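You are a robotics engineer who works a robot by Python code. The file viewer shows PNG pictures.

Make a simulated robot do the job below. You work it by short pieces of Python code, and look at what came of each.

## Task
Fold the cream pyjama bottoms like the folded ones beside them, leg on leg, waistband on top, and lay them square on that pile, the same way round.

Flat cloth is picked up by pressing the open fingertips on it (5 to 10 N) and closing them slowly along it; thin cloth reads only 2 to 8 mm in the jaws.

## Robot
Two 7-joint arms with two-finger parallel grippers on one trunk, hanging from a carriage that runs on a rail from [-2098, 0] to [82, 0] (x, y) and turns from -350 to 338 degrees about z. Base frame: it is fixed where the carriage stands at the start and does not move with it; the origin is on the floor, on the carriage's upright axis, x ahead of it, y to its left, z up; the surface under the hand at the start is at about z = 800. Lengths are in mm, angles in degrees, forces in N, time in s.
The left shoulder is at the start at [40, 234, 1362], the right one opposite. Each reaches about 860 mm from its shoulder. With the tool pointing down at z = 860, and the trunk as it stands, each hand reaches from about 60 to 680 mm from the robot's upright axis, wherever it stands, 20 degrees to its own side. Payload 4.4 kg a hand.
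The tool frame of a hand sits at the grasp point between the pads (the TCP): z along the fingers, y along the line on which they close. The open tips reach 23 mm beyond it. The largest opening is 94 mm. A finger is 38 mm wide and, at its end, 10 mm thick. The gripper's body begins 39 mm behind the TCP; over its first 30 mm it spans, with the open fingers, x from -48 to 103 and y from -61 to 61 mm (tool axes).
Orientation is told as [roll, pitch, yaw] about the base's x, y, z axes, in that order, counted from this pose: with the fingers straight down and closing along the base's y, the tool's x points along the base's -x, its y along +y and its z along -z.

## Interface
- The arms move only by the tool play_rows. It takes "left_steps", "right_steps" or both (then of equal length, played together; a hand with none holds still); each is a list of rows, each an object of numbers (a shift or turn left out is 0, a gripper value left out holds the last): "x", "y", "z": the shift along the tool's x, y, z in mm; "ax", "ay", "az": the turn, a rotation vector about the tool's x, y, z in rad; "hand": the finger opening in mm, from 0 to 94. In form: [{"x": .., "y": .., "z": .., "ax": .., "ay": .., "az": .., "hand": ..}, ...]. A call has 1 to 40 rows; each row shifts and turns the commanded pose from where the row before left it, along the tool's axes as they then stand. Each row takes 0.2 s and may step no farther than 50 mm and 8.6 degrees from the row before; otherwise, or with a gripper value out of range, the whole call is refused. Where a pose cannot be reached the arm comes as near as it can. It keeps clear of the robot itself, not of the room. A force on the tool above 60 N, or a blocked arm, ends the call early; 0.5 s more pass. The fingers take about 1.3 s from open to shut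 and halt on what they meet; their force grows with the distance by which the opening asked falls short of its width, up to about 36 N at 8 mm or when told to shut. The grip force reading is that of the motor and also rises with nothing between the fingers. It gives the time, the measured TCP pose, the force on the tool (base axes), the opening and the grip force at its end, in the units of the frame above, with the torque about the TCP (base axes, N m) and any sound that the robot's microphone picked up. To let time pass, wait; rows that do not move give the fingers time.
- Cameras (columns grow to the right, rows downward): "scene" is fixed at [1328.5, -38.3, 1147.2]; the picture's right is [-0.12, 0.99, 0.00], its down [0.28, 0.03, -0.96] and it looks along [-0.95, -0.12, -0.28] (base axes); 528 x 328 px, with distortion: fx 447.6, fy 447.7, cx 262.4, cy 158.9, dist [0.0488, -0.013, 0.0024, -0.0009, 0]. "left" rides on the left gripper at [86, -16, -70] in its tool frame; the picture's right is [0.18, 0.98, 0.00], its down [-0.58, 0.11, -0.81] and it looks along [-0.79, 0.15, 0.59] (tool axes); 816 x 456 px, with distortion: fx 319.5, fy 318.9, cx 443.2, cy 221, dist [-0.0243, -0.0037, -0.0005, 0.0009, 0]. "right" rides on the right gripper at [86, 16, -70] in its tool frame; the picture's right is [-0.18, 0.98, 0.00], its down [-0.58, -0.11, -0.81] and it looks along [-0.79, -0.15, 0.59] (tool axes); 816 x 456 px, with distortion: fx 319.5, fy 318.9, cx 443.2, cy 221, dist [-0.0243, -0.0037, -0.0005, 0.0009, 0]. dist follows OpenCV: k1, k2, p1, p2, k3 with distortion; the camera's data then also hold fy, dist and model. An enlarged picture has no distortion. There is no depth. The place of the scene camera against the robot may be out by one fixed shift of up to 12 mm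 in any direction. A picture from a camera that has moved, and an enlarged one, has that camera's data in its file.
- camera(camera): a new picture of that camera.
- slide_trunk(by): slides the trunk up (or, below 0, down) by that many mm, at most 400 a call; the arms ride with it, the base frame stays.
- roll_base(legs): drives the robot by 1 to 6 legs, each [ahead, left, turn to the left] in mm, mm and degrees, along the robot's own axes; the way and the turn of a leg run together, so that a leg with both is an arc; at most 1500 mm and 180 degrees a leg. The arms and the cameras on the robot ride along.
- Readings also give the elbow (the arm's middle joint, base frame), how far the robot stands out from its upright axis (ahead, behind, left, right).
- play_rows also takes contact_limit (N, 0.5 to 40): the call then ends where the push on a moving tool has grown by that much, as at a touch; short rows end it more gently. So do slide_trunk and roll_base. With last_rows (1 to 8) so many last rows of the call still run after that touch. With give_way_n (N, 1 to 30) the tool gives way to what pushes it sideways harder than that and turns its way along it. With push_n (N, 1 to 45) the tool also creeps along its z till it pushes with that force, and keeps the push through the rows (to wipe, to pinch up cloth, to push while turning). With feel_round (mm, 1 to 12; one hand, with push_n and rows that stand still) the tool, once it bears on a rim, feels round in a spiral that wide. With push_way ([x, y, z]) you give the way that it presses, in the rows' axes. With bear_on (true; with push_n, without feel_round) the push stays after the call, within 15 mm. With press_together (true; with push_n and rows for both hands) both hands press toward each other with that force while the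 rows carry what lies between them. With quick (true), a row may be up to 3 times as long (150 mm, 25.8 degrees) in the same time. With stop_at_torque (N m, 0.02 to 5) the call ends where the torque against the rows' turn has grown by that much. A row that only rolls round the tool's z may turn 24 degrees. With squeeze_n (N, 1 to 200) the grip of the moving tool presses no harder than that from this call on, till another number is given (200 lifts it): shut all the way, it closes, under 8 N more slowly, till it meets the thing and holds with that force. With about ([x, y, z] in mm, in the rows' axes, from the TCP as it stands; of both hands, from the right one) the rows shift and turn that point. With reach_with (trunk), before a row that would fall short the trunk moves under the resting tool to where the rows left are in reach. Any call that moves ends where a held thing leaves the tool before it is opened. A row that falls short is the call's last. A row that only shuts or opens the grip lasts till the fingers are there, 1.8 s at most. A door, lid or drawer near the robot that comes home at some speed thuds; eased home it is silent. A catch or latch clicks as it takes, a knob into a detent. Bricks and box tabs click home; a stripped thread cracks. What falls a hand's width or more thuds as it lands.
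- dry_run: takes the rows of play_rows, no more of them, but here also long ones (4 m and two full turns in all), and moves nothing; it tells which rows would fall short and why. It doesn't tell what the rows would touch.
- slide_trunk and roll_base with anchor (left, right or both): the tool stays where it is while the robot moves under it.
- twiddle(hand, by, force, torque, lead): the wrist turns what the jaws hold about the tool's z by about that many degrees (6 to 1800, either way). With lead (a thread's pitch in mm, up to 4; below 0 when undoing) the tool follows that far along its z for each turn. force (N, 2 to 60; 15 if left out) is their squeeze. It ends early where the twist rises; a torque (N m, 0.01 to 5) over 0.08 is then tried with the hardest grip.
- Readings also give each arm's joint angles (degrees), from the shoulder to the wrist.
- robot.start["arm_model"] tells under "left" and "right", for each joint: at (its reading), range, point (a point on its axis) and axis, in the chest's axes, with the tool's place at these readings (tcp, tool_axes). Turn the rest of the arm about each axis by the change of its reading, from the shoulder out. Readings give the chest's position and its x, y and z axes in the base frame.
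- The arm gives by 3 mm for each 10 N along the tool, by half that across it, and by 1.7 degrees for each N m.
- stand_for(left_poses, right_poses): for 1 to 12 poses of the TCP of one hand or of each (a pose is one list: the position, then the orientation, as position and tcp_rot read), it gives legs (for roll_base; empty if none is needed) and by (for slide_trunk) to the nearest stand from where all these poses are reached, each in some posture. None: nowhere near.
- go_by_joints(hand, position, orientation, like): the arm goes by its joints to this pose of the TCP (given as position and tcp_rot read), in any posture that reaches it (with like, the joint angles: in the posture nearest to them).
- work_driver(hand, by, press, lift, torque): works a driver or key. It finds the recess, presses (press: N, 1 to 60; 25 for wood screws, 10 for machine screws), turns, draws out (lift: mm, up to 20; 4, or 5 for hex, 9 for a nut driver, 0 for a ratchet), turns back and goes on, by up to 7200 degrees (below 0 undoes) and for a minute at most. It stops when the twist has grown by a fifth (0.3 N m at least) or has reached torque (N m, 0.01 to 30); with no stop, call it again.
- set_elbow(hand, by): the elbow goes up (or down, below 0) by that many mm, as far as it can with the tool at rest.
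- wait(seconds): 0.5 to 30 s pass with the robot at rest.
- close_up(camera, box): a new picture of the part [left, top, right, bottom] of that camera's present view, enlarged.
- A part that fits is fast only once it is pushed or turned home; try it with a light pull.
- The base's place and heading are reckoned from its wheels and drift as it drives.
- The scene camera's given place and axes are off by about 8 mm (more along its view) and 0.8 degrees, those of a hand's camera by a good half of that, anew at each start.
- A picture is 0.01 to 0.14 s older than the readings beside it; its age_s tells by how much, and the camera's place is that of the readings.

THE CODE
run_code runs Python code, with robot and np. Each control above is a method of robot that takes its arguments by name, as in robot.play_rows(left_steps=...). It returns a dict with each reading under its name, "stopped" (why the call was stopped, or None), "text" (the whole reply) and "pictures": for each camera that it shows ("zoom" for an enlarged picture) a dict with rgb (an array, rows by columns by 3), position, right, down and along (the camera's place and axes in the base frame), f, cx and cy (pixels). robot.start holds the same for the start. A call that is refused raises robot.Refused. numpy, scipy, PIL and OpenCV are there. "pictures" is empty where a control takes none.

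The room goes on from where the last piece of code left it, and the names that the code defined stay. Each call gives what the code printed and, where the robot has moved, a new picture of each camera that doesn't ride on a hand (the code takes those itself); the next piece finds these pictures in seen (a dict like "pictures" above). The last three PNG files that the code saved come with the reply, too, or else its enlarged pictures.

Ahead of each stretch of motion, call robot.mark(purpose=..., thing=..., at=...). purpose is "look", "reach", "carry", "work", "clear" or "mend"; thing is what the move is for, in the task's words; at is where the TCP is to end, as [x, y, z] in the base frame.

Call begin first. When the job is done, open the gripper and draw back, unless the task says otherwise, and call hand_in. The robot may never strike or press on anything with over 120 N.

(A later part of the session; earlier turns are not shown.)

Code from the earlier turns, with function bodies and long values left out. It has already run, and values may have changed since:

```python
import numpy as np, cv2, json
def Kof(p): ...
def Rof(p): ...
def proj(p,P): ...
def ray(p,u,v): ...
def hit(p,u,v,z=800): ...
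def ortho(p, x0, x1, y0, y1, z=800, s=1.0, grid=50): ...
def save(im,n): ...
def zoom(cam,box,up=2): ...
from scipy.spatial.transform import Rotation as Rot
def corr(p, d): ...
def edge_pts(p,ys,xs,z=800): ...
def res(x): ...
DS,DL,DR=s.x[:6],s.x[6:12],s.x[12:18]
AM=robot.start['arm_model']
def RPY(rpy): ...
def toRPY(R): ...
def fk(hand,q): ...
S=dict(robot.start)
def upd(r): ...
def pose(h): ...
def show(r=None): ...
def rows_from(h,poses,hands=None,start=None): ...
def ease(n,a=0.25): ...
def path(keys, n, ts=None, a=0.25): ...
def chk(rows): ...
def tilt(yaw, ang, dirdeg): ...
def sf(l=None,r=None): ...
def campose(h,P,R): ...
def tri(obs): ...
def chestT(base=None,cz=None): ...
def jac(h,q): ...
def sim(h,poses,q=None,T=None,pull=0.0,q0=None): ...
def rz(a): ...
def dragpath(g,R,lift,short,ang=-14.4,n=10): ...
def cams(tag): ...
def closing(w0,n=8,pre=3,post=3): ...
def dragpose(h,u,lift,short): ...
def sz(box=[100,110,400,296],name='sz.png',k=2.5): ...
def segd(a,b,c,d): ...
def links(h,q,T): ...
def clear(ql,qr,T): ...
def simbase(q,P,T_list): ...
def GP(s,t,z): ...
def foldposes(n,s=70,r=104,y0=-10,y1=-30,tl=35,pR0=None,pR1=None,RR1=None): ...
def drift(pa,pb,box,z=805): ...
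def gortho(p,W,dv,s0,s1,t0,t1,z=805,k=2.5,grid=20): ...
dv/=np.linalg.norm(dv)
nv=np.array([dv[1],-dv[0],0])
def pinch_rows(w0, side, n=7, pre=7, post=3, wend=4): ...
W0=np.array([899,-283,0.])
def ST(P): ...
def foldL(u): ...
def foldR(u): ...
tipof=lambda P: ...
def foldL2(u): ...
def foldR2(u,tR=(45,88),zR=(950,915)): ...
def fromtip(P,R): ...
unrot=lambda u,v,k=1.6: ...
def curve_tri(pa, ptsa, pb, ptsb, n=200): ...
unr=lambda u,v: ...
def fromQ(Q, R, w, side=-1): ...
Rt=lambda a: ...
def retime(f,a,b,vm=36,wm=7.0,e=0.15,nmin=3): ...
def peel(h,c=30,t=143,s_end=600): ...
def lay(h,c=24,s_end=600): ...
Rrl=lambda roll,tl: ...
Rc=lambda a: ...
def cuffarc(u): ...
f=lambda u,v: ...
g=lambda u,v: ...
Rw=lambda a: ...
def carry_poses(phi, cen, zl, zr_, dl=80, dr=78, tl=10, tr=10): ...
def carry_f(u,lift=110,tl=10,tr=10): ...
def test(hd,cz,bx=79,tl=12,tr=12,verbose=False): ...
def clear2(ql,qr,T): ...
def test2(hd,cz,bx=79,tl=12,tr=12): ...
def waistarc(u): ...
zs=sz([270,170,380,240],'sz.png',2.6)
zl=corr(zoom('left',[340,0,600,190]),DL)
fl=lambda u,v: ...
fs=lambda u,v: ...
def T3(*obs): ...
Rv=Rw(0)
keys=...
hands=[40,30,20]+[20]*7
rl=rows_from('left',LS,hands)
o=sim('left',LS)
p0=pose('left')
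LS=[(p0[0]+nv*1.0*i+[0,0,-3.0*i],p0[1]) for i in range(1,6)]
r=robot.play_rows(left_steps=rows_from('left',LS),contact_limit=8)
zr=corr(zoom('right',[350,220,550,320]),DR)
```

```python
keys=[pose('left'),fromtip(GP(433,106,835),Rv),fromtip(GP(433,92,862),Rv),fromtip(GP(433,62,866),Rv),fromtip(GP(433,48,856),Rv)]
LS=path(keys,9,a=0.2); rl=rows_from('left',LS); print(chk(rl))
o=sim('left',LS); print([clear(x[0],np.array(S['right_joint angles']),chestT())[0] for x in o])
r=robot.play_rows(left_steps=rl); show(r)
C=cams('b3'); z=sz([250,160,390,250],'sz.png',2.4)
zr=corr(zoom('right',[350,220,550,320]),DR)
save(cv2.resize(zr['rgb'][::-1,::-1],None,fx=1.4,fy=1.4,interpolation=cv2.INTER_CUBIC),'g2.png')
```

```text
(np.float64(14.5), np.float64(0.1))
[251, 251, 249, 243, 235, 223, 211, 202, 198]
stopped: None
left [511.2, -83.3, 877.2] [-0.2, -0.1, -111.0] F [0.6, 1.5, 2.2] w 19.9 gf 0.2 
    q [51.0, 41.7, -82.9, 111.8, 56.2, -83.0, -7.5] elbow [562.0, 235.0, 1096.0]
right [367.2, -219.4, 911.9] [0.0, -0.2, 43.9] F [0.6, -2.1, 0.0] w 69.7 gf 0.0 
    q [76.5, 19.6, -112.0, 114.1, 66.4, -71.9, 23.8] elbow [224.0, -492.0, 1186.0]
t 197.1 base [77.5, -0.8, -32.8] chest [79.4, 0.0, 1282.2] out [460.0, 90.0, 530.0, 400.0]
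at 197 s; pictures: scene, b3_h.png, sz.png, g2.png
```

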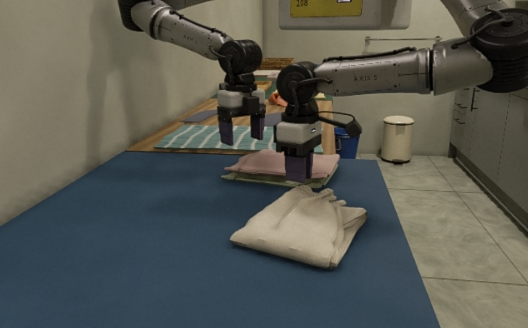

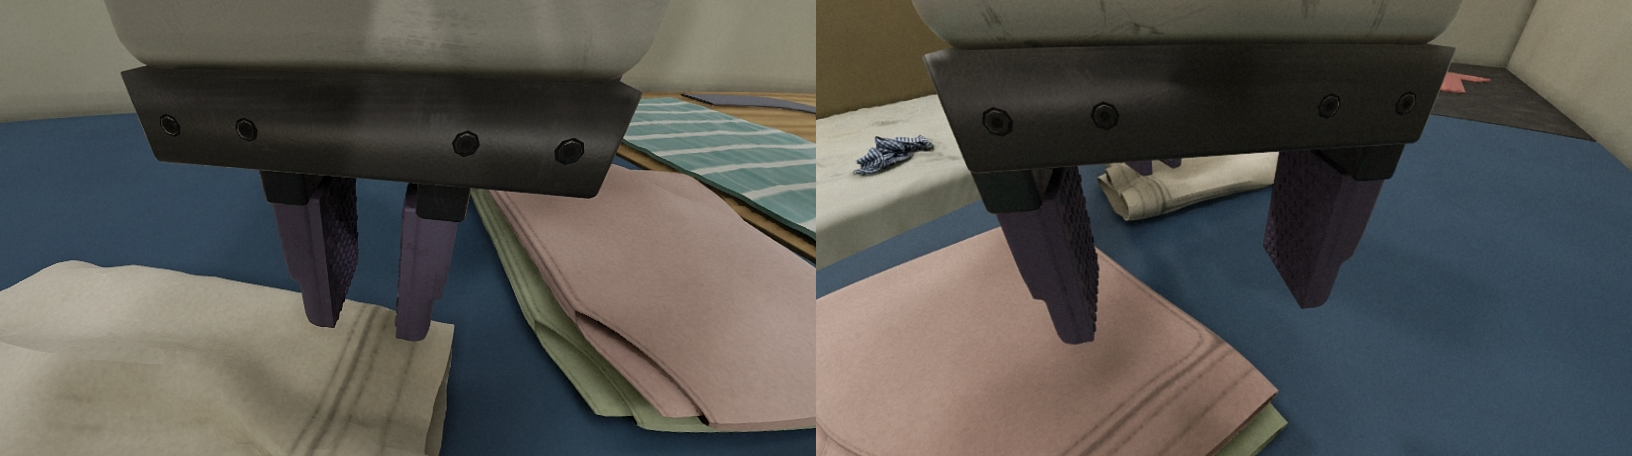

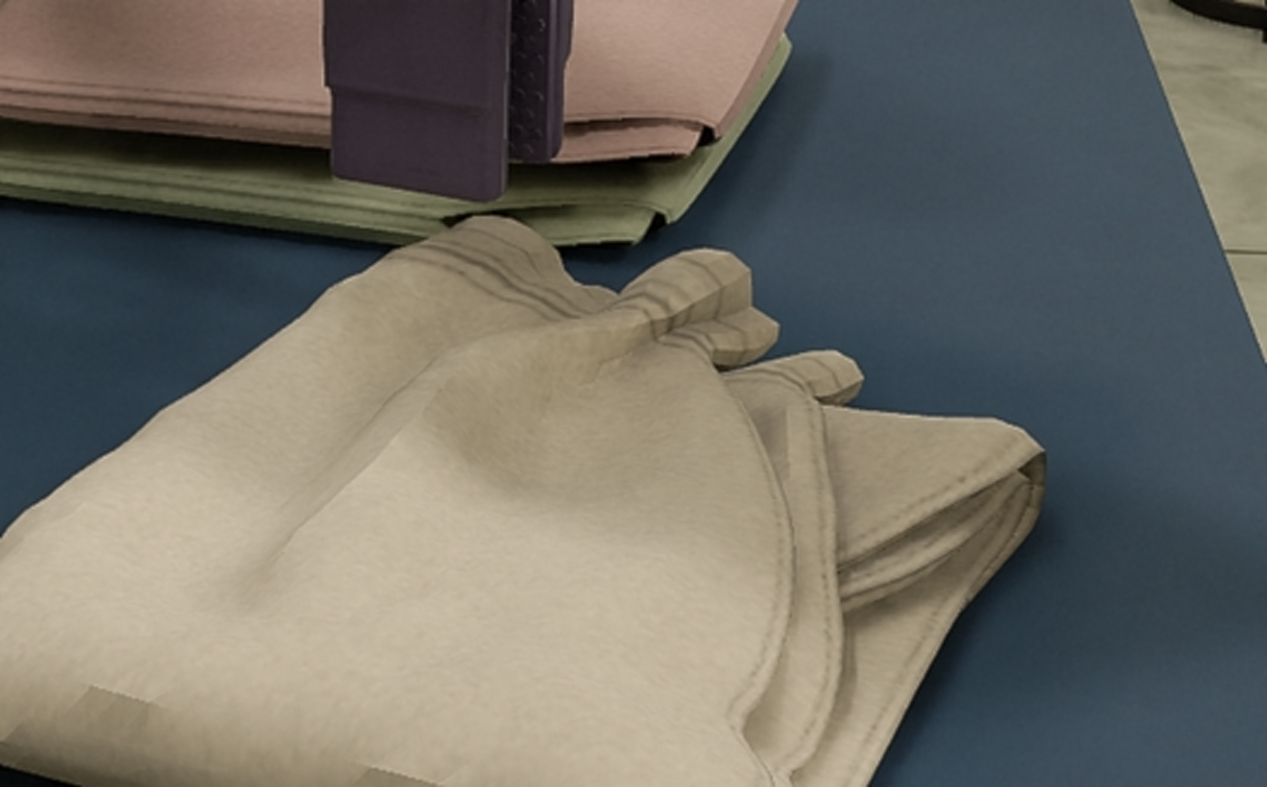

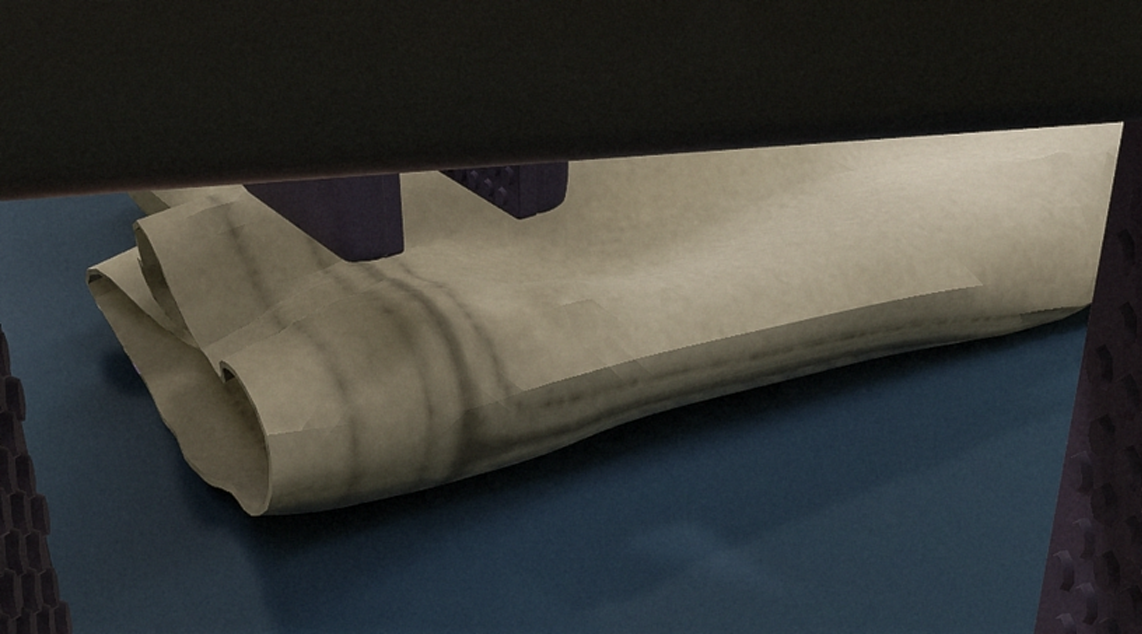

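```python
keys=[pose('left'),fromtip(GP(433,46,840),Rv),fromtip(GP(433,38,826),Rv),fromtip(GP(433,30,816),Rv)]
LS=path(keys,6,a=0.2); rl=rows_from('left',LS); print(chk(rl))
o=sim('left',LS); print([clear(x[0],np.array(S['right_joint angles']),chestT())[0] for x in o])
r=robot.play_rows(left_steps=rl); show(r)
p0=pose('left')
LS=[(p0[0]-nv*1.8*i+[0,0,-2.6*i],p0[1]) for i in range(1,5)]
r=robot.play_rows(left_steps=rows_from('left',LS),contact_limit=8); show(r); print(ST(tipof(pose('left'))),tipof(pose('left')))
C=cams('b4'); z=sz([230,160,390,260],'sz.png',2.4)
zr=corr(zoom('right',[350,220,550,320]),DR)
save(cv2.resize(zr['rgb'][::-1,::-1],None,fx=1.4,fy=1.4,interpolation=cv2.INTER_CUBIC),'g2.png')
```

```text
(np.float64(8.6), np.float64(0.1))
[198, 196, 193, 189, 184, 182]
stopped: None
left [504.7, -101.8, 838.8] [0.1, 0.1, -111.0] F [1.1, -0.2, 1.7] w 19.9 gf 0.0 
    q [48.5, 37.3, -84.3, 105.7, 52.7, -80.3, -7.9] elbow [552.0, 213.0, 1075.0]
right [367.3, -219.4, 911.9] [0.0, -0.2, 43.9] F [0.6, -1.7, 0.1] w 69.7 gf 0.1 
    q [76.5, 19.6, -112.0, 114.1, 66.4, -71.9, 23.7] elbow [224.0, -492.0, 1186.0]
t 198.8 base [77.5, -0.8, -32.8] chest [79.4, 0.0, 1282.2] out [460.0, 90.0, 500.0, 400.0]
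stopped: None
left [502.7, -108.3, 829.8] [0.2, 0.2, -111.0] F [2.9, 1.0, 4.8] w 19.9 gf 0.1 
    q [48.0, 35.9, -84.6, 103.9, 52.0, -79.7, -7.9] elbow [549.0, 206.0, 1070.0]
right [367.7, -219.6, 912.0] [0.0, -0.2, 43.9] F [0.7, -1.7, 0.3] w 69.7 gf 0.0 
    q [76.5, 19.6, -112.0, 114.1, 66.4, -71.8, 23.7] elbow [224.0, -492.0, 1186.0]
t 200.0 base [77.5, -0.8, -32.8] chest [79.7, -0.1, 1282.3] out [470.0, 90.0, 500.0, 400.0]
[432.42  22.74] [ 502.8  -108.25  806.8 ]
at 201 s; pictures: scene, b4_h.png, sz.png, g2.png
```

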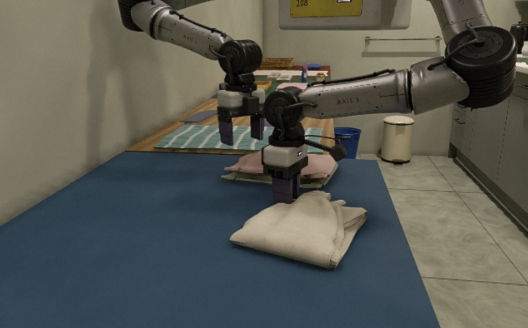

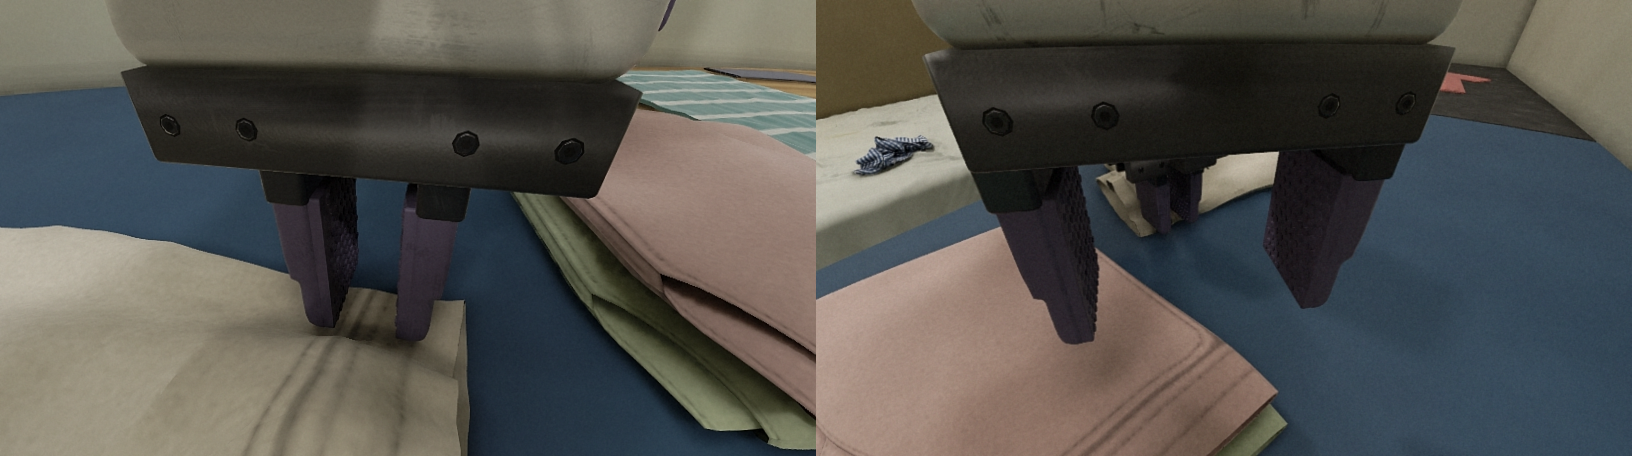

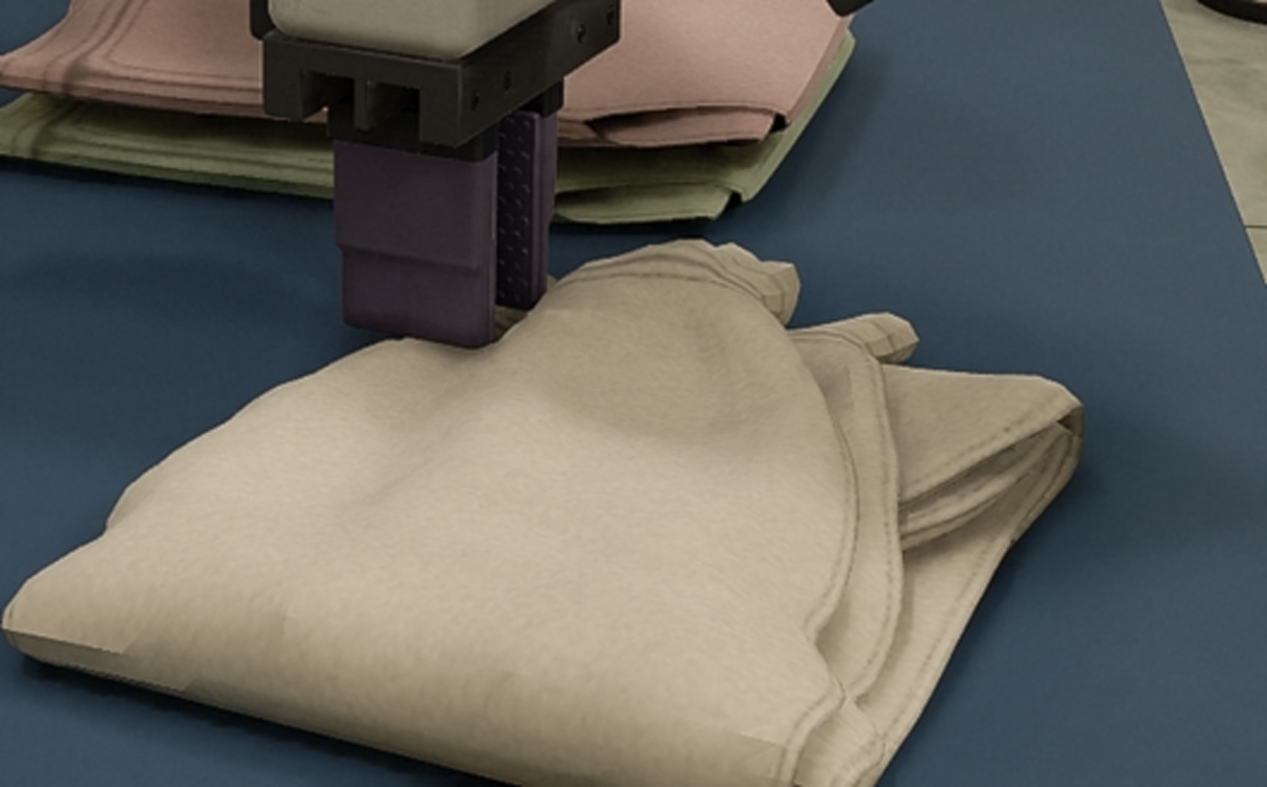

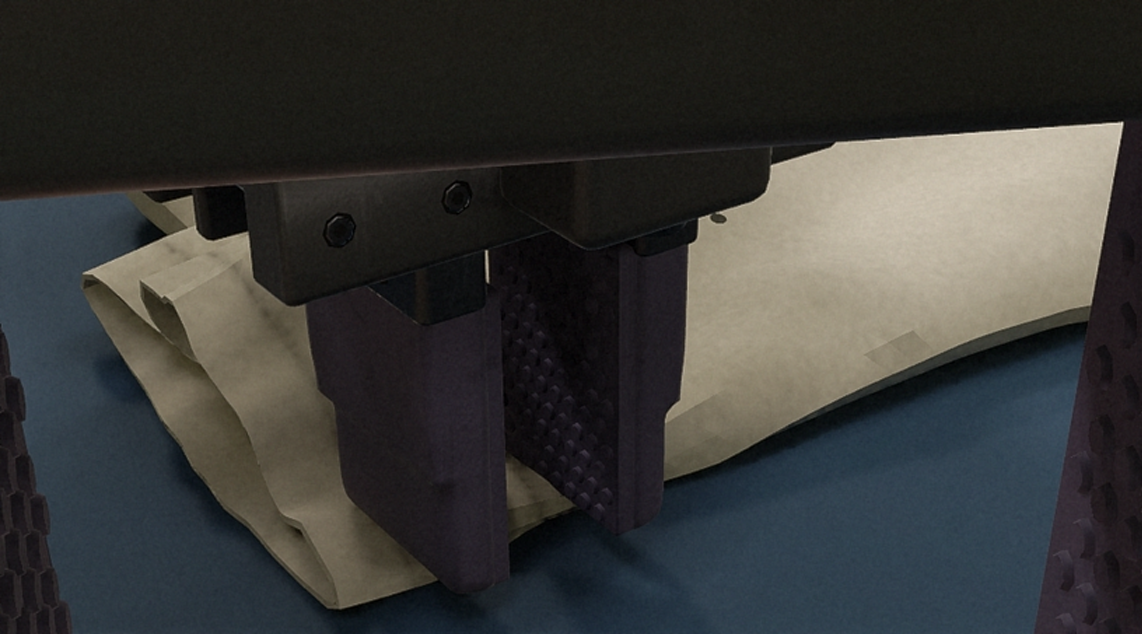

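```python
phi0=np.degrees(np.arctan2(-dv[1],-dv[0])); print(phi0)
def RL(a,phi=phi0): return tilt(phi-90,a,phi+180)     # left: tool +y points outwards (to fold 1)
def RR(a,phi=phi0): return tilt(phi+90,a,phi)         # right: tool +y points outwards (to the waistband)
# the upper (inner) finger is the one at tool -y in both hands
HL=fromQ(GP(256,105,868),RL(10),40,side=-1); HR=fromQ(GP(412,92,872),RR(11),66,side=-1)
print(HL[1][:,1]@dv,HR[1][:,1]@dv,HL[0],HR[0])
n=14
LS=path([pose('left'),fromtip(GP(432,20,835),Rv),fromtip(GP(415,30,868),RL(1)),fromtip(GP(340,70,885),RL(5)),HL],n,ts=[0,1.5,3.2,6.5,11],a=0.2)
RS=[pose('right')]*4+path([pose('right'),(np.array([440,-128,915.]),tilt(58,5,phi0)),HR],n-4+2,a=0.3); LS=LS+[HL]*2
A=sim('left',LS); B=sim('right',RS); T=chestT()
print([clear(a[0],b[0],T)[0] for a,b in zip(A,B)]); print(np.round(A[-1][0]),np.round(B[-1][0]),max(a[2] for a in A),max(b[2] for b in B),min(b[1][1] for b in B))
U=np.array([0.165,0.986,0]); U/=np.linalg.norm(U); V=np.array([U[1],-U[0],0]); phi1=np.degrees(np.arctan2(U[1],U[0]))
PP=lambda u,v,z: U*u+V*v+[0,0,z]
def UV(P): return np.array([np.asarray(P)@U,np.asarray(P)@V])
qL,qR=A[-1][0],B[-1][0]
for tl_,tr_ in [(22,30),(15,20)]:
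    Ls=[];Rs=[]
    c0=GP(331,98,0); c1=PP(271.5-331,427-98,0)
    for u in np.linspace(0,1,11):
        ph=phi0+(phi1-phi0)*u; Rz=rz(ph-phi0); c=c0+(c1-c0)*u; zz=814+32*u+75*np.sin(np.pi*u)**0.5
        Ls.append(fromQ(c+Rz@(GP(254,105,0)-c0)+[0,0,zz],RL(22+(tl_-22)*u,ph),10,-1)); Rs.append(fromQ(c+Rz@(GP(408,92,0)-c0)+[0,0,zz],RR(30+(tr_-30)*u,ph),14,-1))
    A2=sim('left',Ls,q=qL); B2=sim('right',Rs,q=qR)
    for a,b in zip(A2,B2): print('  ',np.round(a[0]),np.round(a[1]),round(a[2]),np.round(b[0]),np.round(b[1]),round(b[2]),clear2(a[0],b[0],T)[1:,1:].ravel(),clear(a[0],b[0],T)[1])
```

```text
-20.790725274414715
-0.9848077530122079 0.9816271834476641 [ 719.09 -102.38  887.18] [512.1  -37.69 888.28]
[174, 173, 174, 184, 192, 199, 205, 208, 210, 214, 219, 226, 218, 204, 194, 189]
[ 61.  32. -77.  64.  76. -85. -47.] [  73.  -16. -113.   78.   65.  -70.    1.] 0.04306425949056296 0.0012948890377426693 -491.67685325429267
   [ 59.  23. -77.  43.  82. -89. -59.] [ 566.  105. 1106.] 0 [  68.  -19. -123.   73.   42.  -65.   15.] [ 328. -267. 1137.] 0 [200 200 298 185] 376
   [ 58.  33. -74.  65.  85. -90. -39.] [ 578.  170. 1116.] 0 [  76.  -12. -123.   91.   40.  -65.   14.] [ 332. -320. 1179.] 0 [260 255 298 185] 378
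   [ 56.  40. -72.  78.  86. -88. -23.] [ 577.  213. 1117.] 0 [  81.   -7. -124.  102.   37.  -62.   11.] [ 325. -359. 1204.] 0 [302 281 298 185] 369
   [ 53.  45. -70.  90.  86. -85.  -8.] [ 571.  250. 1118.] 0 [  84.   -2. -127.  110.   34.  -57.    7.] [ 314. -391. 1227.] 0 [325 290 298 185] 358
   [ 50.  49. -69. 101.  85. -80.   8.] [ 562.  282. 1119.] 0 [  88.    3. -130.  117.   30.  -51.    1.] [ 302. -418. 1247.] 0 [327 290 298 185] 353
   [ 46.  53. -69. 111.  82. -75.  23.] [ 552.  309. 1119.] 0 [  91.    6. -133.  121.   27.  -44.   -5.] [ 288. -440. 1266.] 0 [327 290 298 185] 354
   [ 42.  56. -69. 120.  75. -71.  40.] [ 541.  329. 1117.] 0 [  94.    9. -137.  123.   23.  -36.  -11.] [ 277. -455. 1282.] 0 [327 290 298 185] 361
   [ 38.  57. -69. 128.  66. -68.  57.] [ 529.  343. 1109.] 0 [  96.   11. -142.  124.   20.  -28.  -17.] [ 269. -464. 1296.] 0 [327 290 298 185] 373
   [ 32.  56. -70. 135.  53. -68.  75.] [ 514.  348. 1091.] 0 [  98.   11. -146.  124.   16.  -21.  -23.] [ 266. -467. 1305.] 0 [327 290 298 185] 387
   [ 25.  53. -71. 139.  38. -71.  92.] [ 491.  346. 1060.] 0 [  98.   11. -147.  122.   14.  -14.  -31.] [ 266. -467. 1306.] 18 [318 273 292 172] 364
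   [ 15.  47. -74. 138.  22. -73. 104.] [ 449.  343. 1018.] 0 [  94.   10. -147.  118.   13.   -8.  -40.] [ 271. -462. 1281.] 47 [305 250 285 156] 342
   [ 59.  23. -77.  43.  82. -89. -59.] [ 566.  105. 1106.] 0 [  68.  -19. -123.   73.   42.  -65.   15.] [ 328. -267. 1137.] 0 [200 200 298 185] 376
   [ 58.  34. -74.  66.  84. -90. -39.] [ 578.  172. 1116.] 0 [  76.  -12. -122.   91.   42.  -65.   13.] [ 332. -321. 1179.] 0 [257 253 296 185] 379
   [ 56.  40. -72.  79.  85. -88. -22.] [ 577.  215. 1118.] 0 [  81.   -7. -124.  101.   40.  -61.    9.] [ 325. -359. 1206.] 0 [295 277 293 184] 371
   [ 53.  45. -71.  91.  84. -84.  -6.] [ 571.  251. 1119.] 0 [  85.   -2. -126.  110.   39.  -56.    3.] [ 315. -389. 1230.] 0 [311 283 290 184] 361
   [ 50.  49. -70. 102.  82. -80.  10.] [ 563.  281. 1121.] 0 [  88.    2. -129.  115.   38.  -50.   -3.] [ 305. -414. 1252.] 0 [307 281 287 183] 355
   [ 47.  53. -70. 112.  78. -77.  26.] [ 554.  305. 1120.] 0 [  92.    5. -132.  119.   37.  -44.  -11.] [ 295. -431. 1274.] 0 [302 278 284 183] 354
   [ 44.  55. -70. 121.  71. -74.  43.] [ 545.  322. 1117.] 0 [  95.    7. -136.  122.   36.  -37.  -18.] [ 287. -441. 1295.] 0 [297 275 281 182] 358
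   [ 40.  55. -71. 129.  62. -73.  61.] [ 534.  331. 1106.] 0 [  98.    7. -141.  123.   35.  -30.  -25.] [ 285. -443. 1313.] 0 [292 272 277 181] 366
   [ 35.  53. -72. 135.  51. -76.  79.] [ 520.  331. 1085.] 0 [ 101.    6. -146.  124.   33.  -24.  -32.] [ 286. -439. 1326.] 0 [287 269 274 181] 374
   [ 28.  50. -74. 139.  39. -80.  95.] [ 499.  323. 1053.] 0 [ 101.    5. -147.  123.   33.  -19.  -42.] [ 289. -435. 1326.] 19 [272 250 262 165] 354
   [ 20.  44. -77. 137.  25. -83. 107.] [ 460.  315. 1012.] 0 [  96.    5. -147.  119.   35.  -17.  -56.] [ 293. -434. 1296.] 43 [256 229 250 150] 332
at 201 s; pictures: none, as the robot has not moved
```

```python
def swivel(h,q,P,T,dz):
    # move along the null space until the elbow has changed its height by dz
    q=np.array(q,float); c,Cc=T; z0=(Cc@fk(h,q)[2][3]+c)[2]
    for it in range(200):
        J=jac(h,q)[2]; nvec=np.linalg.svd(J)[2][-1]
        za=(Cc@fk(h,q)[2][3]+c)[2]; zb=(Cc@fk(h,q+nvec*0.5)[2][3]+c)[2]
        if abs(za-z0)>=abs(dz): break
        q=sim(h,[P],q=q+nvec*np.sign((zb-za)*dz)*1.5,T=T)[-1][0]
    return q
def carry(tl1,tr1,n=11,lift=75,dx=0):
    Ls=[];Rs=[]; c0=GP(331,98,0); c1=PP(271.5-331,427-98,0)+[dx,0,0]
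    for u in np.linspace(0,1,n):
        ph=phi0+(phi1-phi0)*u; Rz=rz(ph-phi0); c=c0+(c1-c0)*u; zz=814+32*u+lift*np.sin(np.pi*u)**0.5
        Ls.append(fromQ(c+Rz@(GP(254,105,0)-c0)+[0,0,zz],RL(22+(tl1-22)*u,ph),10,-1)); Rs.append(fromQ(c+Rz@(GP(408,92,0)-c0)+[0,0,zz],RR(30+(tr1-30)*u,ph),14,-1))
    return Ls,Rs
T=chestT()
for dz,dx in [(0,0),(-40,0),(-80,0),(-120,0),(0,100),(0,160),(-40,100)]:
    Ls,Rs=carry(22,28,dx=dx)
    q0=sim('right',path([HR,Rs[0]],4),q=qR,T=T)[-1][0]
    if dz: q0=swivel('right',q0,Rs[0],T,dz)
    A2=sim('left',Ls,q=qL); B2=sim('right',Rs,q=q0)
    print(dz,dx,'start',np.round(q0),'end',np.round(B2[-1][0]),np.round(B2[-1][1]),'err',round(max(b[2] for b in B2)),'min y',round(min(b[1][1] for b in B2)),'| L q4',round(max(a[0][3] for a in A2)),np.round(A2[-1][0]),'clear',min(clear(a[0],b[0],T)[0] for a,b in zip(A2,B2)))
```

```text
0 0 start [  68.  -19. -123.   73.   42.  -65.   15.] end [  95.    9. -147.  118.   18.  -10.  -43.] [ 277. -455. 1286.] err 49 min y -462 | L q4 139 [ 15.  47. -74. 138.  22. -73. 104.] clear 154
-40 0 start [  60.  -15. -112.   73.   33.  -71.    7.] end [  92.   12. -147.  118.   35.  -12.  -64.] [ 264. -470. 1272.] err 22 min y -494 | L q4 139 [ 15.  47. -74. 138.  22. -73. 104.] clear 170
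-80 0 start [  52.  -13. -102.   73.   24.  -75.   -2.] end [  87.   20. -141.  118.   57.  -20.  -92.] [ 225. -504. 1236.] err 0 min y -523 | L q4 139 [ 15.  47. -74. 138.  22. -73. 104.] clear 185
-120 0 start [ 43. -12. -90.  73.  13. -78. -12.] end [  69.   33. -117.  118.   65.  -41. -114.] [ 140. -533. 1149.] err 0 min y -537 | L q4 139 [ 15.  47. -74. 138.  22. -73. 104.] clear 185
0 100 start [  68.  -19. -123.   73.   42.  -65.   15.] end [  98.   -3. -147.  102.   24.    6.  -39.] [ 316. -393. 1309.] err 70 min y -433 | L q4 130 [ 24.  54. -70. 130.  38. -63.  95.] clear 136
0 160 start [  68.  -19. -123.   73.   42.  -65.   15.] end [  98.   -8. -147.   90.   20.   16.  -31.] [ 332. -361. 1307.] err 84 min y -417 | L q4 123 [ 29.  57. -68. 123.  48. -59.  86.] clear 125
-40 100 start [  60.  -15. -112.   73.   33.  -71.    7.] end [ 100.   -5. -147.  102.   52.    8.  -65.] [ 324. -376. 1322.] err 98 min y -468 | L q4 130 [ 24.  54. -70. 130.  38. -63.  95.] clear 119
at 201 s; pictures: none, as the robot has not moved
```

```python
def simA(h,poses,q=None,T=None):
    c,Cc=T if T is not None else chestT(); q=np.array(S[h+'_joint angles'] if q is None else q,float); out=[]
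    lo,hi=np.array(AM[h]['range']).T; lo=lo+1; hi=hi-1
    for P,R in poses:
        Pc=Cc.T@(np.asarray(P)-c); Rc_=Cc.T@R
        for it in range(40):
            p,Q,J=jac(h,q); e=np.r_[Pc-p,np.degrees(Rot.from_matrix(Rc_@Q.T).as_rotvec())]
            if it>0 and np.abs(e).max()<0.05: break
            free=np.ones(7,bool)
            for k in range(3):
                Jf=J*free; dq=Jf.T@np.linalg.solve(Jf@Jf.T+1e-3*np.eye(6),e)
                bad=((q>=hi-1e-6)&(dq>0))|((q<=lo+1e-6)&(dq<0))
                if not bad.any(): break
                free&=~bad
            dq*=min(1,5/max(1e-9,np.abs(dq).max())); q=np.clip(q+dq,lo,hi)
        p,Q,pts=fk(h,q); out.append((q.copy(),Cc@pts[3]+c,np.linalg.norm(p-Pc)))
    return out
for tr1 in (12,20,28):
  for dz,dx in [(0,0),(-30,0),(-55,0),(-55,100),(-90,120)]:
    Ls,Rs=carry(20,tr1,n=21,dx=dx)
    q0=simA('right',path([HR,Rs[0]],4),q=qR,T=T)[-1][0]
    if dz: q0=swivel('right',q0,Rs[0],T,dz)
    B2=simA('right',Rs,q=q0); Qs_=np.array([b[0] for b in B2])
    print(tr1,dz,dx,'end',np.round(B2[-1][0]),np.round(B2[-1][1]),'err',round(max(b[2] for b in B2)),'min y',round(min(b[1][1] for b in B2)),'max dq',np.round(np.abs(np.diff(Qs_,axis=0)).max(0)),'q6max',round(Qs_[:,5].max()))
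```

```text
12 0 0 end [  93.    6. -146.  120.   52.  -30.  -72.] [ 288. -441. 1279.] err 0 min y -441 max dq [ 5.  4.  2. 11.  2.  3.  9.] q6max -26
12 -30 0 end [  93.    6. -146.  120.   52.  -31.  -73.] [ 287. -442. 1278.] err 0 min y -468 max dq [ 4.  4.  3. 11.  2.  3.  5.] q6max -31
12 -55 0 end [  86.   15. -136.  120.   57.  -41.  -85.] [ 250. -480. 1235.] err 0 min y -493 max dq [ 4.  4.  3. 11.  2.  2.  5.] q6max -41
12 -55 100 end [  83.   11. -127.  102.   77.  -43. -108.] [ 266. -460. 1220.] err 0 min y -472 max dq [ 4.  4.  2. 10.  3.  2.  7.] q6max -43
12 -90 120 end [  73.   15. -113.   99.   74.  -56. -115.] [ 239. -469. 1164.] err 0 min y -479 max dq [3. 4. 2. 9. 3. 2. 7.] q6max -56
20 0 0 end [  92.   11. -146.  119.   49.  -23.  -75.] [ 267. -466. 1269.] err 0 min y -466 max dq [ 5.  4.  2. 11.  5.  4. 11.] q6max -22
20 -30 0 end [  92.   11. -146.  119.   49.  -23.  -75.] [ 267. -466. 1269.] err 0 min y -476 max dq [ 5.  4.  3. 11.  3.  4. 11.] q6max -22
20 -55 0 end [  90.   14. -143.  119.   53.  -26.  -81.] [ 254. -480. 1255.] err 0 min y -500 max dq [ 4.  4.  3. 11.  2.  3.  5.] q6max -26
20 -55 100 end [  86.   12. -132.  102.   85.  -30. -114.] [ 266. -464. 1236.] err 0 min y -478 max dq [ 4.  4.  2. 10.  4.  3.  9.] q6max -30
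20 -90 120 end [  74.   18. -115.   98.   80.  -46. -121.] [ 230. -480. 1170.] err 0 min y -490 max dq [3. 4. 2. 9. 4. 3. 8.] q6max -46
28 0 0 end [  90.   15. -146.  118.   48.  -15.  -79.] [ 248. -486. 1257.] err 0 min y -486 max dq [ 5.  4.  2. 11.  9.  4. 16.] q6max -15
28 -30 0 end [  90.   15. -146.  118.   48.  -15.  -79.] [ 248. -486. 1257.] err 0 min y -487 max dq [ 4.  4.  3. 11.  9.  4. 16.] q6max -15
28 -55 0 end [  90.   15. -146.  118.   48.  -15.  -79.] [ 248. -486. 1257.] err 0 min y -507 max dq [ 4.  4.  4. 11.  5.  4. 11.] q6max -15
28 -55 100 end [  88.   11. -138.  101.  102.  -18. -130.] [ 269. -462. 1249.] err 0 min y -481 max dq [ 6.  6.  8. 10. 16.  9. 25.] q6max -7
28 -90 120 end [  76.   19. -118.   97.   91.  -37. -131.] [ 225. -488. 1177.] err 0 min y -498 max dq [ 3.  4.  2. 10.  6.  4. 11.] q6max -36
at 201 s; pictures: none, as the robot has not moved
```

```python
hl=[20,20,20,24,28,32,36,40]+[40]*8; hr=[70]*4+[66]*12
rl=rows_from('left',LS,hl); rr=rows_from('right',RS,hr); print(len(rl),len(rr),chk(rl),chk(rr))
d=robot.dry_run(left_steps=rl,right_steps=rr); print(d['text'][:300])
if 'every row' in d['text']:
    robot.mark(purpose='reach',thing='both ends of the folded cream pyjama bottoms',at=[float(x) for x in fromQ(GP(254,105,811),RL(13),36,-1)[0]])
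    r=robot.play_rows(left_steps=rl,right_steps=rr); show(r)
    C=cams('b5'); z=sz([200,150,400,280],'sz.png',2.4)
    a=gortho(C['left'],W0,dv,190,500,-20,210,z=818,k=2.4); b=gortho(C['right'],W0,dv,190,500,-20,210,z=818,k=2.4)
    save(np.hstack([b,a]),'g3.png')
```

```text
16 16 (np.float64(27.3), np.float64(1.1)) (np.float64(25.2), np.float64(3.2))
every row is in reach
stopped: None
left [718.4, -102.3, 885.0] [-10.1, -0.3, -110.7] F [-0.8, 0.4, 1.1] w 39.9 gf 0.1 
    q [60.9, 32.4, -76.3, 64.3, 76.2, -84.5, -47.5] elbow [583.0, 160.0, 1127.0]
right [511.7, -37.3, 887.5] [-11.1, -0.1, 69.2] F [-1.6, -1.7, -0.3] w 65.7 gf 0.0 
    q [72.9, -15.7, -112.8, 78.4, 64.7, -69.5, 1.7] elbow [335.0, -292.0, 1166.0]
t 206.7 base [77.5, -0.8, -32.8] chest [79.3, -0.1, 1281.8] out [680.0, 90.0, 490.0, 300.0]
at 207 s; pictures: scene, b5_h.png, sz.png, g3.png
```

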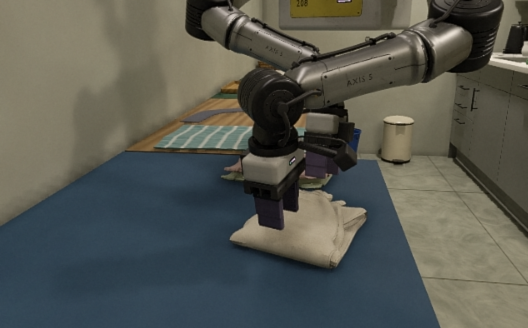

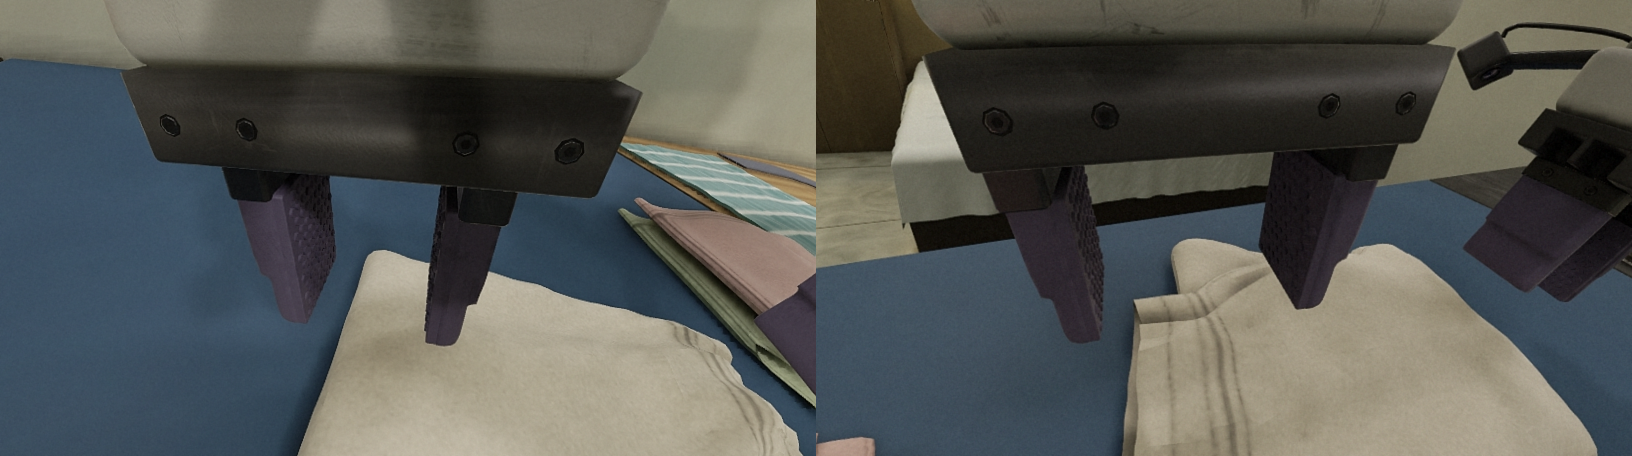

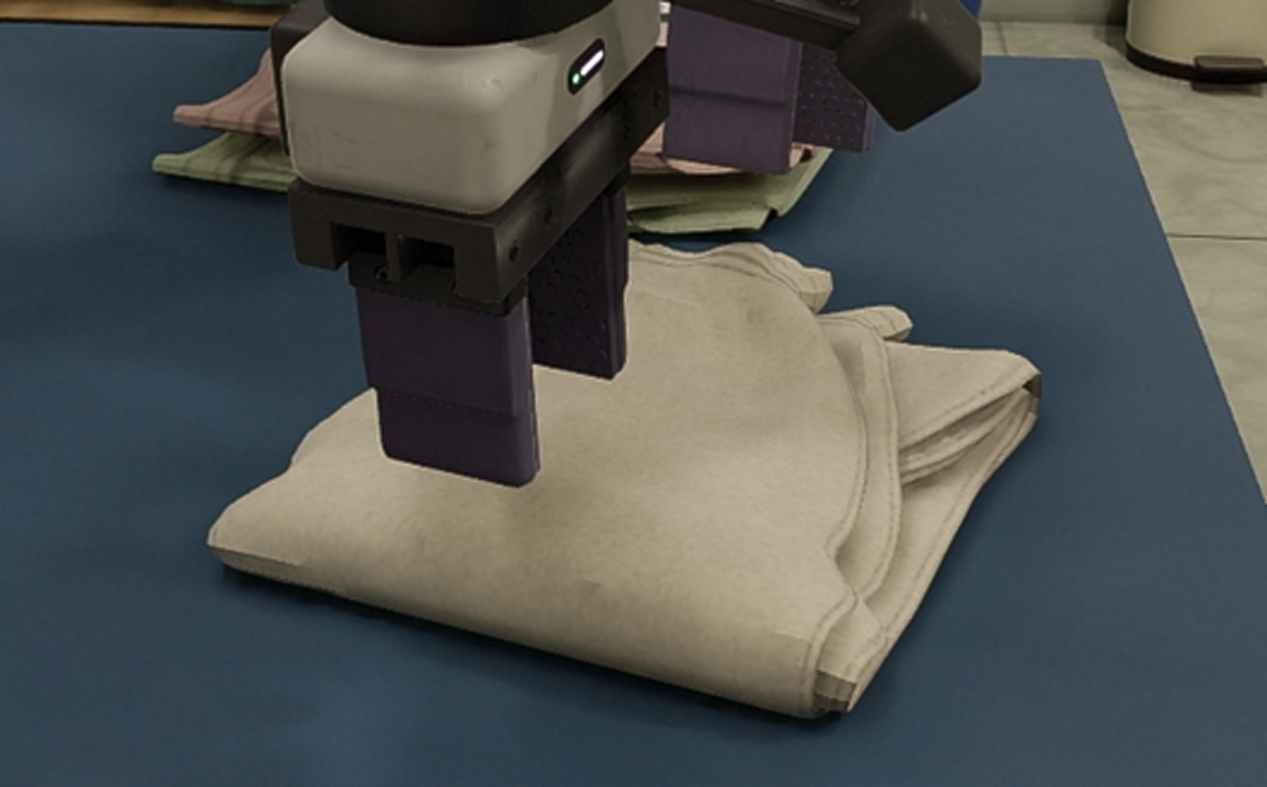

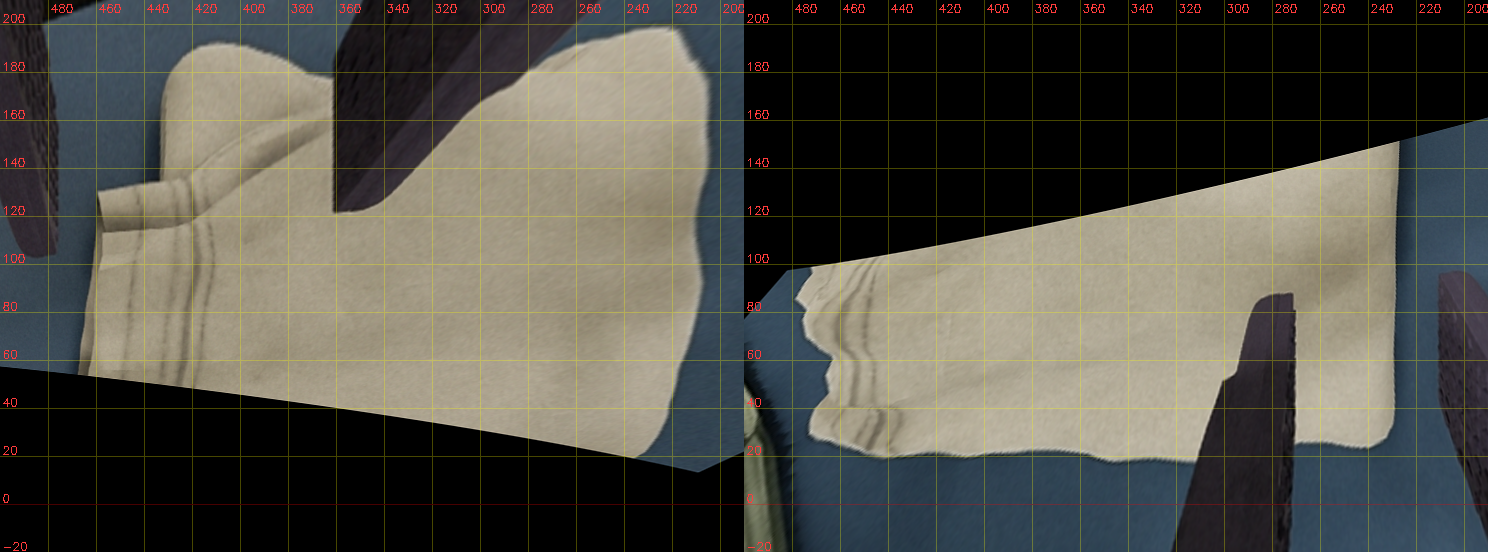

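```python
GL=fromQ(GP(252,105,813),RL(12),40,side=-1); GR=fromQ(GP(407,91,817),RR(10.6),66,side=-1)
LS=path([pose('left'),GL],7); RS=path([pose('right'),GR],7)
A=simA('left',LS); B=simA('right',RS); print([clear(a[0],b[0],T)[0] for a,b in zip(A,B)],np.round(A[-1][0]),np.round(B[-1][0]))
rl=rows_from('left',LS); rr=rows_from('right',RS); print(chk(rl),chk(rr))
r=robot.play_rows(left_steps=rl,right_steps=rr); show(r)
def Qof(h,side=-1):
    P=pose(h); return tipof(P)+side*S[h+'_grip_width']/2*P[1][:,1]
for h in ('left','right'):
    for sd in (-1,1): X=Qof(h,sd); print(h,sd,np.round(ST(X),1),round(X[2],1))
C=cams('b6'); z=sz([200,150,400,280],'sz.png',2.0)
```

```text
[188, 187, 185, 183, 181, 179, 178] [ 58.  27. -77.  51.  76. -81. -54.] [  67.  -17. -116.   70.   63.  -65.   -2.]
(np.float64(9.4), np.float64(0.3)) (np.float64(9.5), np.float64(0.1))
stopped: None
left [723.3, -103.6, 831.5] [-12.3, 0.3, -110.7] F [1.6, 1.4, 2.5] w 40.0 gf 0.1 
    q [58.2, 26.3, -76.5, 50.8, 75.7, -81.5, -54.6] elbow [569.0, 126.0, 1105.0]
right [516.5, -40.9, 834.2] [-10.7, 0.1, 69.2] F [-1.1, -0.3, 0.3] w 65.7 gf 0.4 
    q [66.0, -16.7, -114.4, 69.8, 61.2, -66.4, -2.7] elbow [322.0, -277.0, 1128.0]
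t 208.5 base [77.5, -0.8, -32.8] chest [79.3, 0.0, 1282.3] out [690.0, 90.0, 450.0, 310.0]
left -1 [252.4 105.4] 813.3
left 1 [213.3 105.5] 804.8
right -1 [407.   90.5] 817.7
right 1 [471.5  90.5] 805.5
at 208 s; pictures: scene, b6_h.png, sz.png
```

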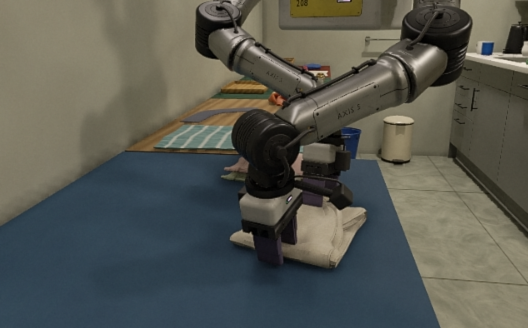

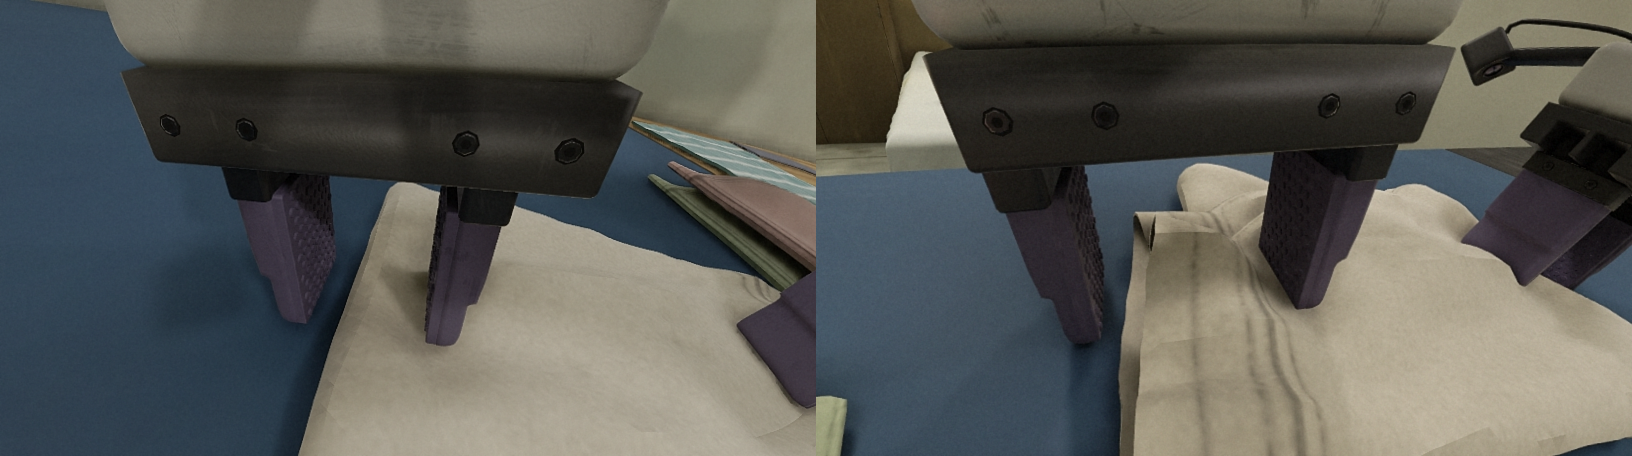

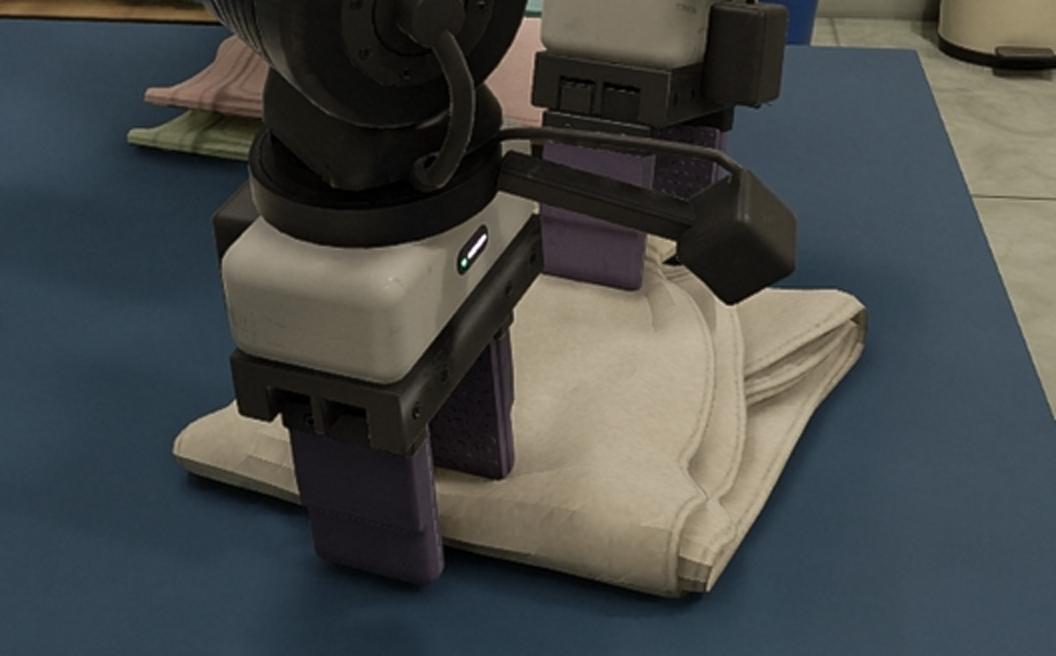

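```python
def roll(w,zu,cap,zt=800.6): return min(cap,np.degrees(np.arcsin((zu-zt)/(w+10))))
wr=[66,61,56,51,46,41,36,31,27,23,19,15,13,13,13]
wl=[40,40,40,40,40,40,35,30,25,20,16,12,10,10,10]
zr_=[814.5,813.2]+[813.2]*13; zl_=[811.5,810]+[810]*13
LS=[fromQ(GP(252,105,zz),RL(max(12,roll(w,zz,22))),w,-1) for w,zz in zip(wl,zl_)]
RS=[fromQ(GP(407,91,zz),RR(max(10,roll(w,zz,30))),w,-1) for w,zz in zip(wr,zr_)]
LS=[LS[0]]+LS; RS=[RS[0]]+RS
hl=wl[:12]+[0]*4; hr=wr[:12]+[0]*4
hl=[40]+hl[1:]; 
rl=rows_from('left',LS,hl); rr=rows_from('right',RS,hr); print(chk(rl),chk(rr),len(rl),len(rr),hl,hr)
A=simA('left',LS); B=simA('right',RS); print(np.round(A[-1][0]),np.round(B[-1][0]),max(a[2] for a in A),max(b[2] for b in B))
print([round(max(12,roll(w,zz,22)),1) for w,zz in zip(wl,zl_)],[round(max(10,roll(w,zz,30)),1) for w,zz in zip(wr,zr_)])
d=robot.dry_run(left_steps=rl,right_steps=rr); print(d['text'][:300])
if 'every row' in d['text']:
    r=robot.play_rows(left_steps=rl,right_steps=rr,squeeze_n=18); show(r)
    for h in ('left','right'):
        for sd in (-1,1): X=Qof(h,sd); print(h,sd,np.round(ST(X),1),round(X[2],1))
    C=cams('b7'); z=sz([200,150,400,280],'sz.png',2.0)
    zl=corr(zoom('left',[330,30,560,230]),DL); zr=corr(zoom('right',[400,30,630,230]),DR)
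    save(np.hstack([zl['rgb'][::-1,::-1],zr['rgb'][::-1,::-1]]),'g1.png')
```

```text
(np.float64(2.5), np.float64(2.9)) (np.float64(3.2), np.float64(4.2)) 16 16 [40, 40, 40, 40, 40, 40, 35, 30, 25, 20, 16, 12, 0, 0, 0, 0] [66, 61, 56, 51, 46, 41, 36, 31, 27, 23, 19, 15, 0, 0, 0, 0]
[ 59.  22. -76.  41.  81. -89. -61.] [  67.  -18. -121.   73.   40.  -66.   14.] 0.02773391888619141 0.07321491587031152
[np.float64(12.6), 12, 12, 12, 12, 12, np.float64(12.1), np.float64(13.6), np.float64(15.6), np.float64(18.3), np.float64(21.2), 22, 22, 22, 22] [np.float64(10.5), np.float64(10.2), np.float64(11.0), np.float64(11.9), np.float64(13.0), np.float64(14.3), np.float64(15.9), np.float64(17.9), np.float64(19.9), np.float64(22.4), np.float64(25.8), 30, 30, 30, 30]
every row is in reach
stopped: None
left [714.7, -100.7, 831.1] [-21.7, -0.3, -110.7] F [1.2, -2.2, 4.4] w 8.3 gf 16.0 
    q [58.8, 22.4, -75.3, 41.9, 80.4, -88.7, -60.3] elbow [563.0, 101.0, 1103.0]
right [535.0, -47.4, 831.8] [-29.9, -0.1, 69.2] F [-2.3, 1.9, 5.3] w 11.3 gf 15.6 
    q [61.1, -15.1, -113.2, 73.2, 34.1, -70.1, 7.5] elbow [308.0, -280.0, 1099.0]
t 212.2 base [77.5, -0.8, -32.8] chest [79.9, -0.2, 1281.3] out [700.0, 90.0, 420.0, 300.0]
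left -1 [249.4 104.9] 811.3
left 1 [241.7 104.9] 808.2
right -1 [407.6  91.1] 814.7
right 1 [417.4  91.1] 809.0
at 214 s; pictures: scene, b7_h.png, sz.png, g1.png
```

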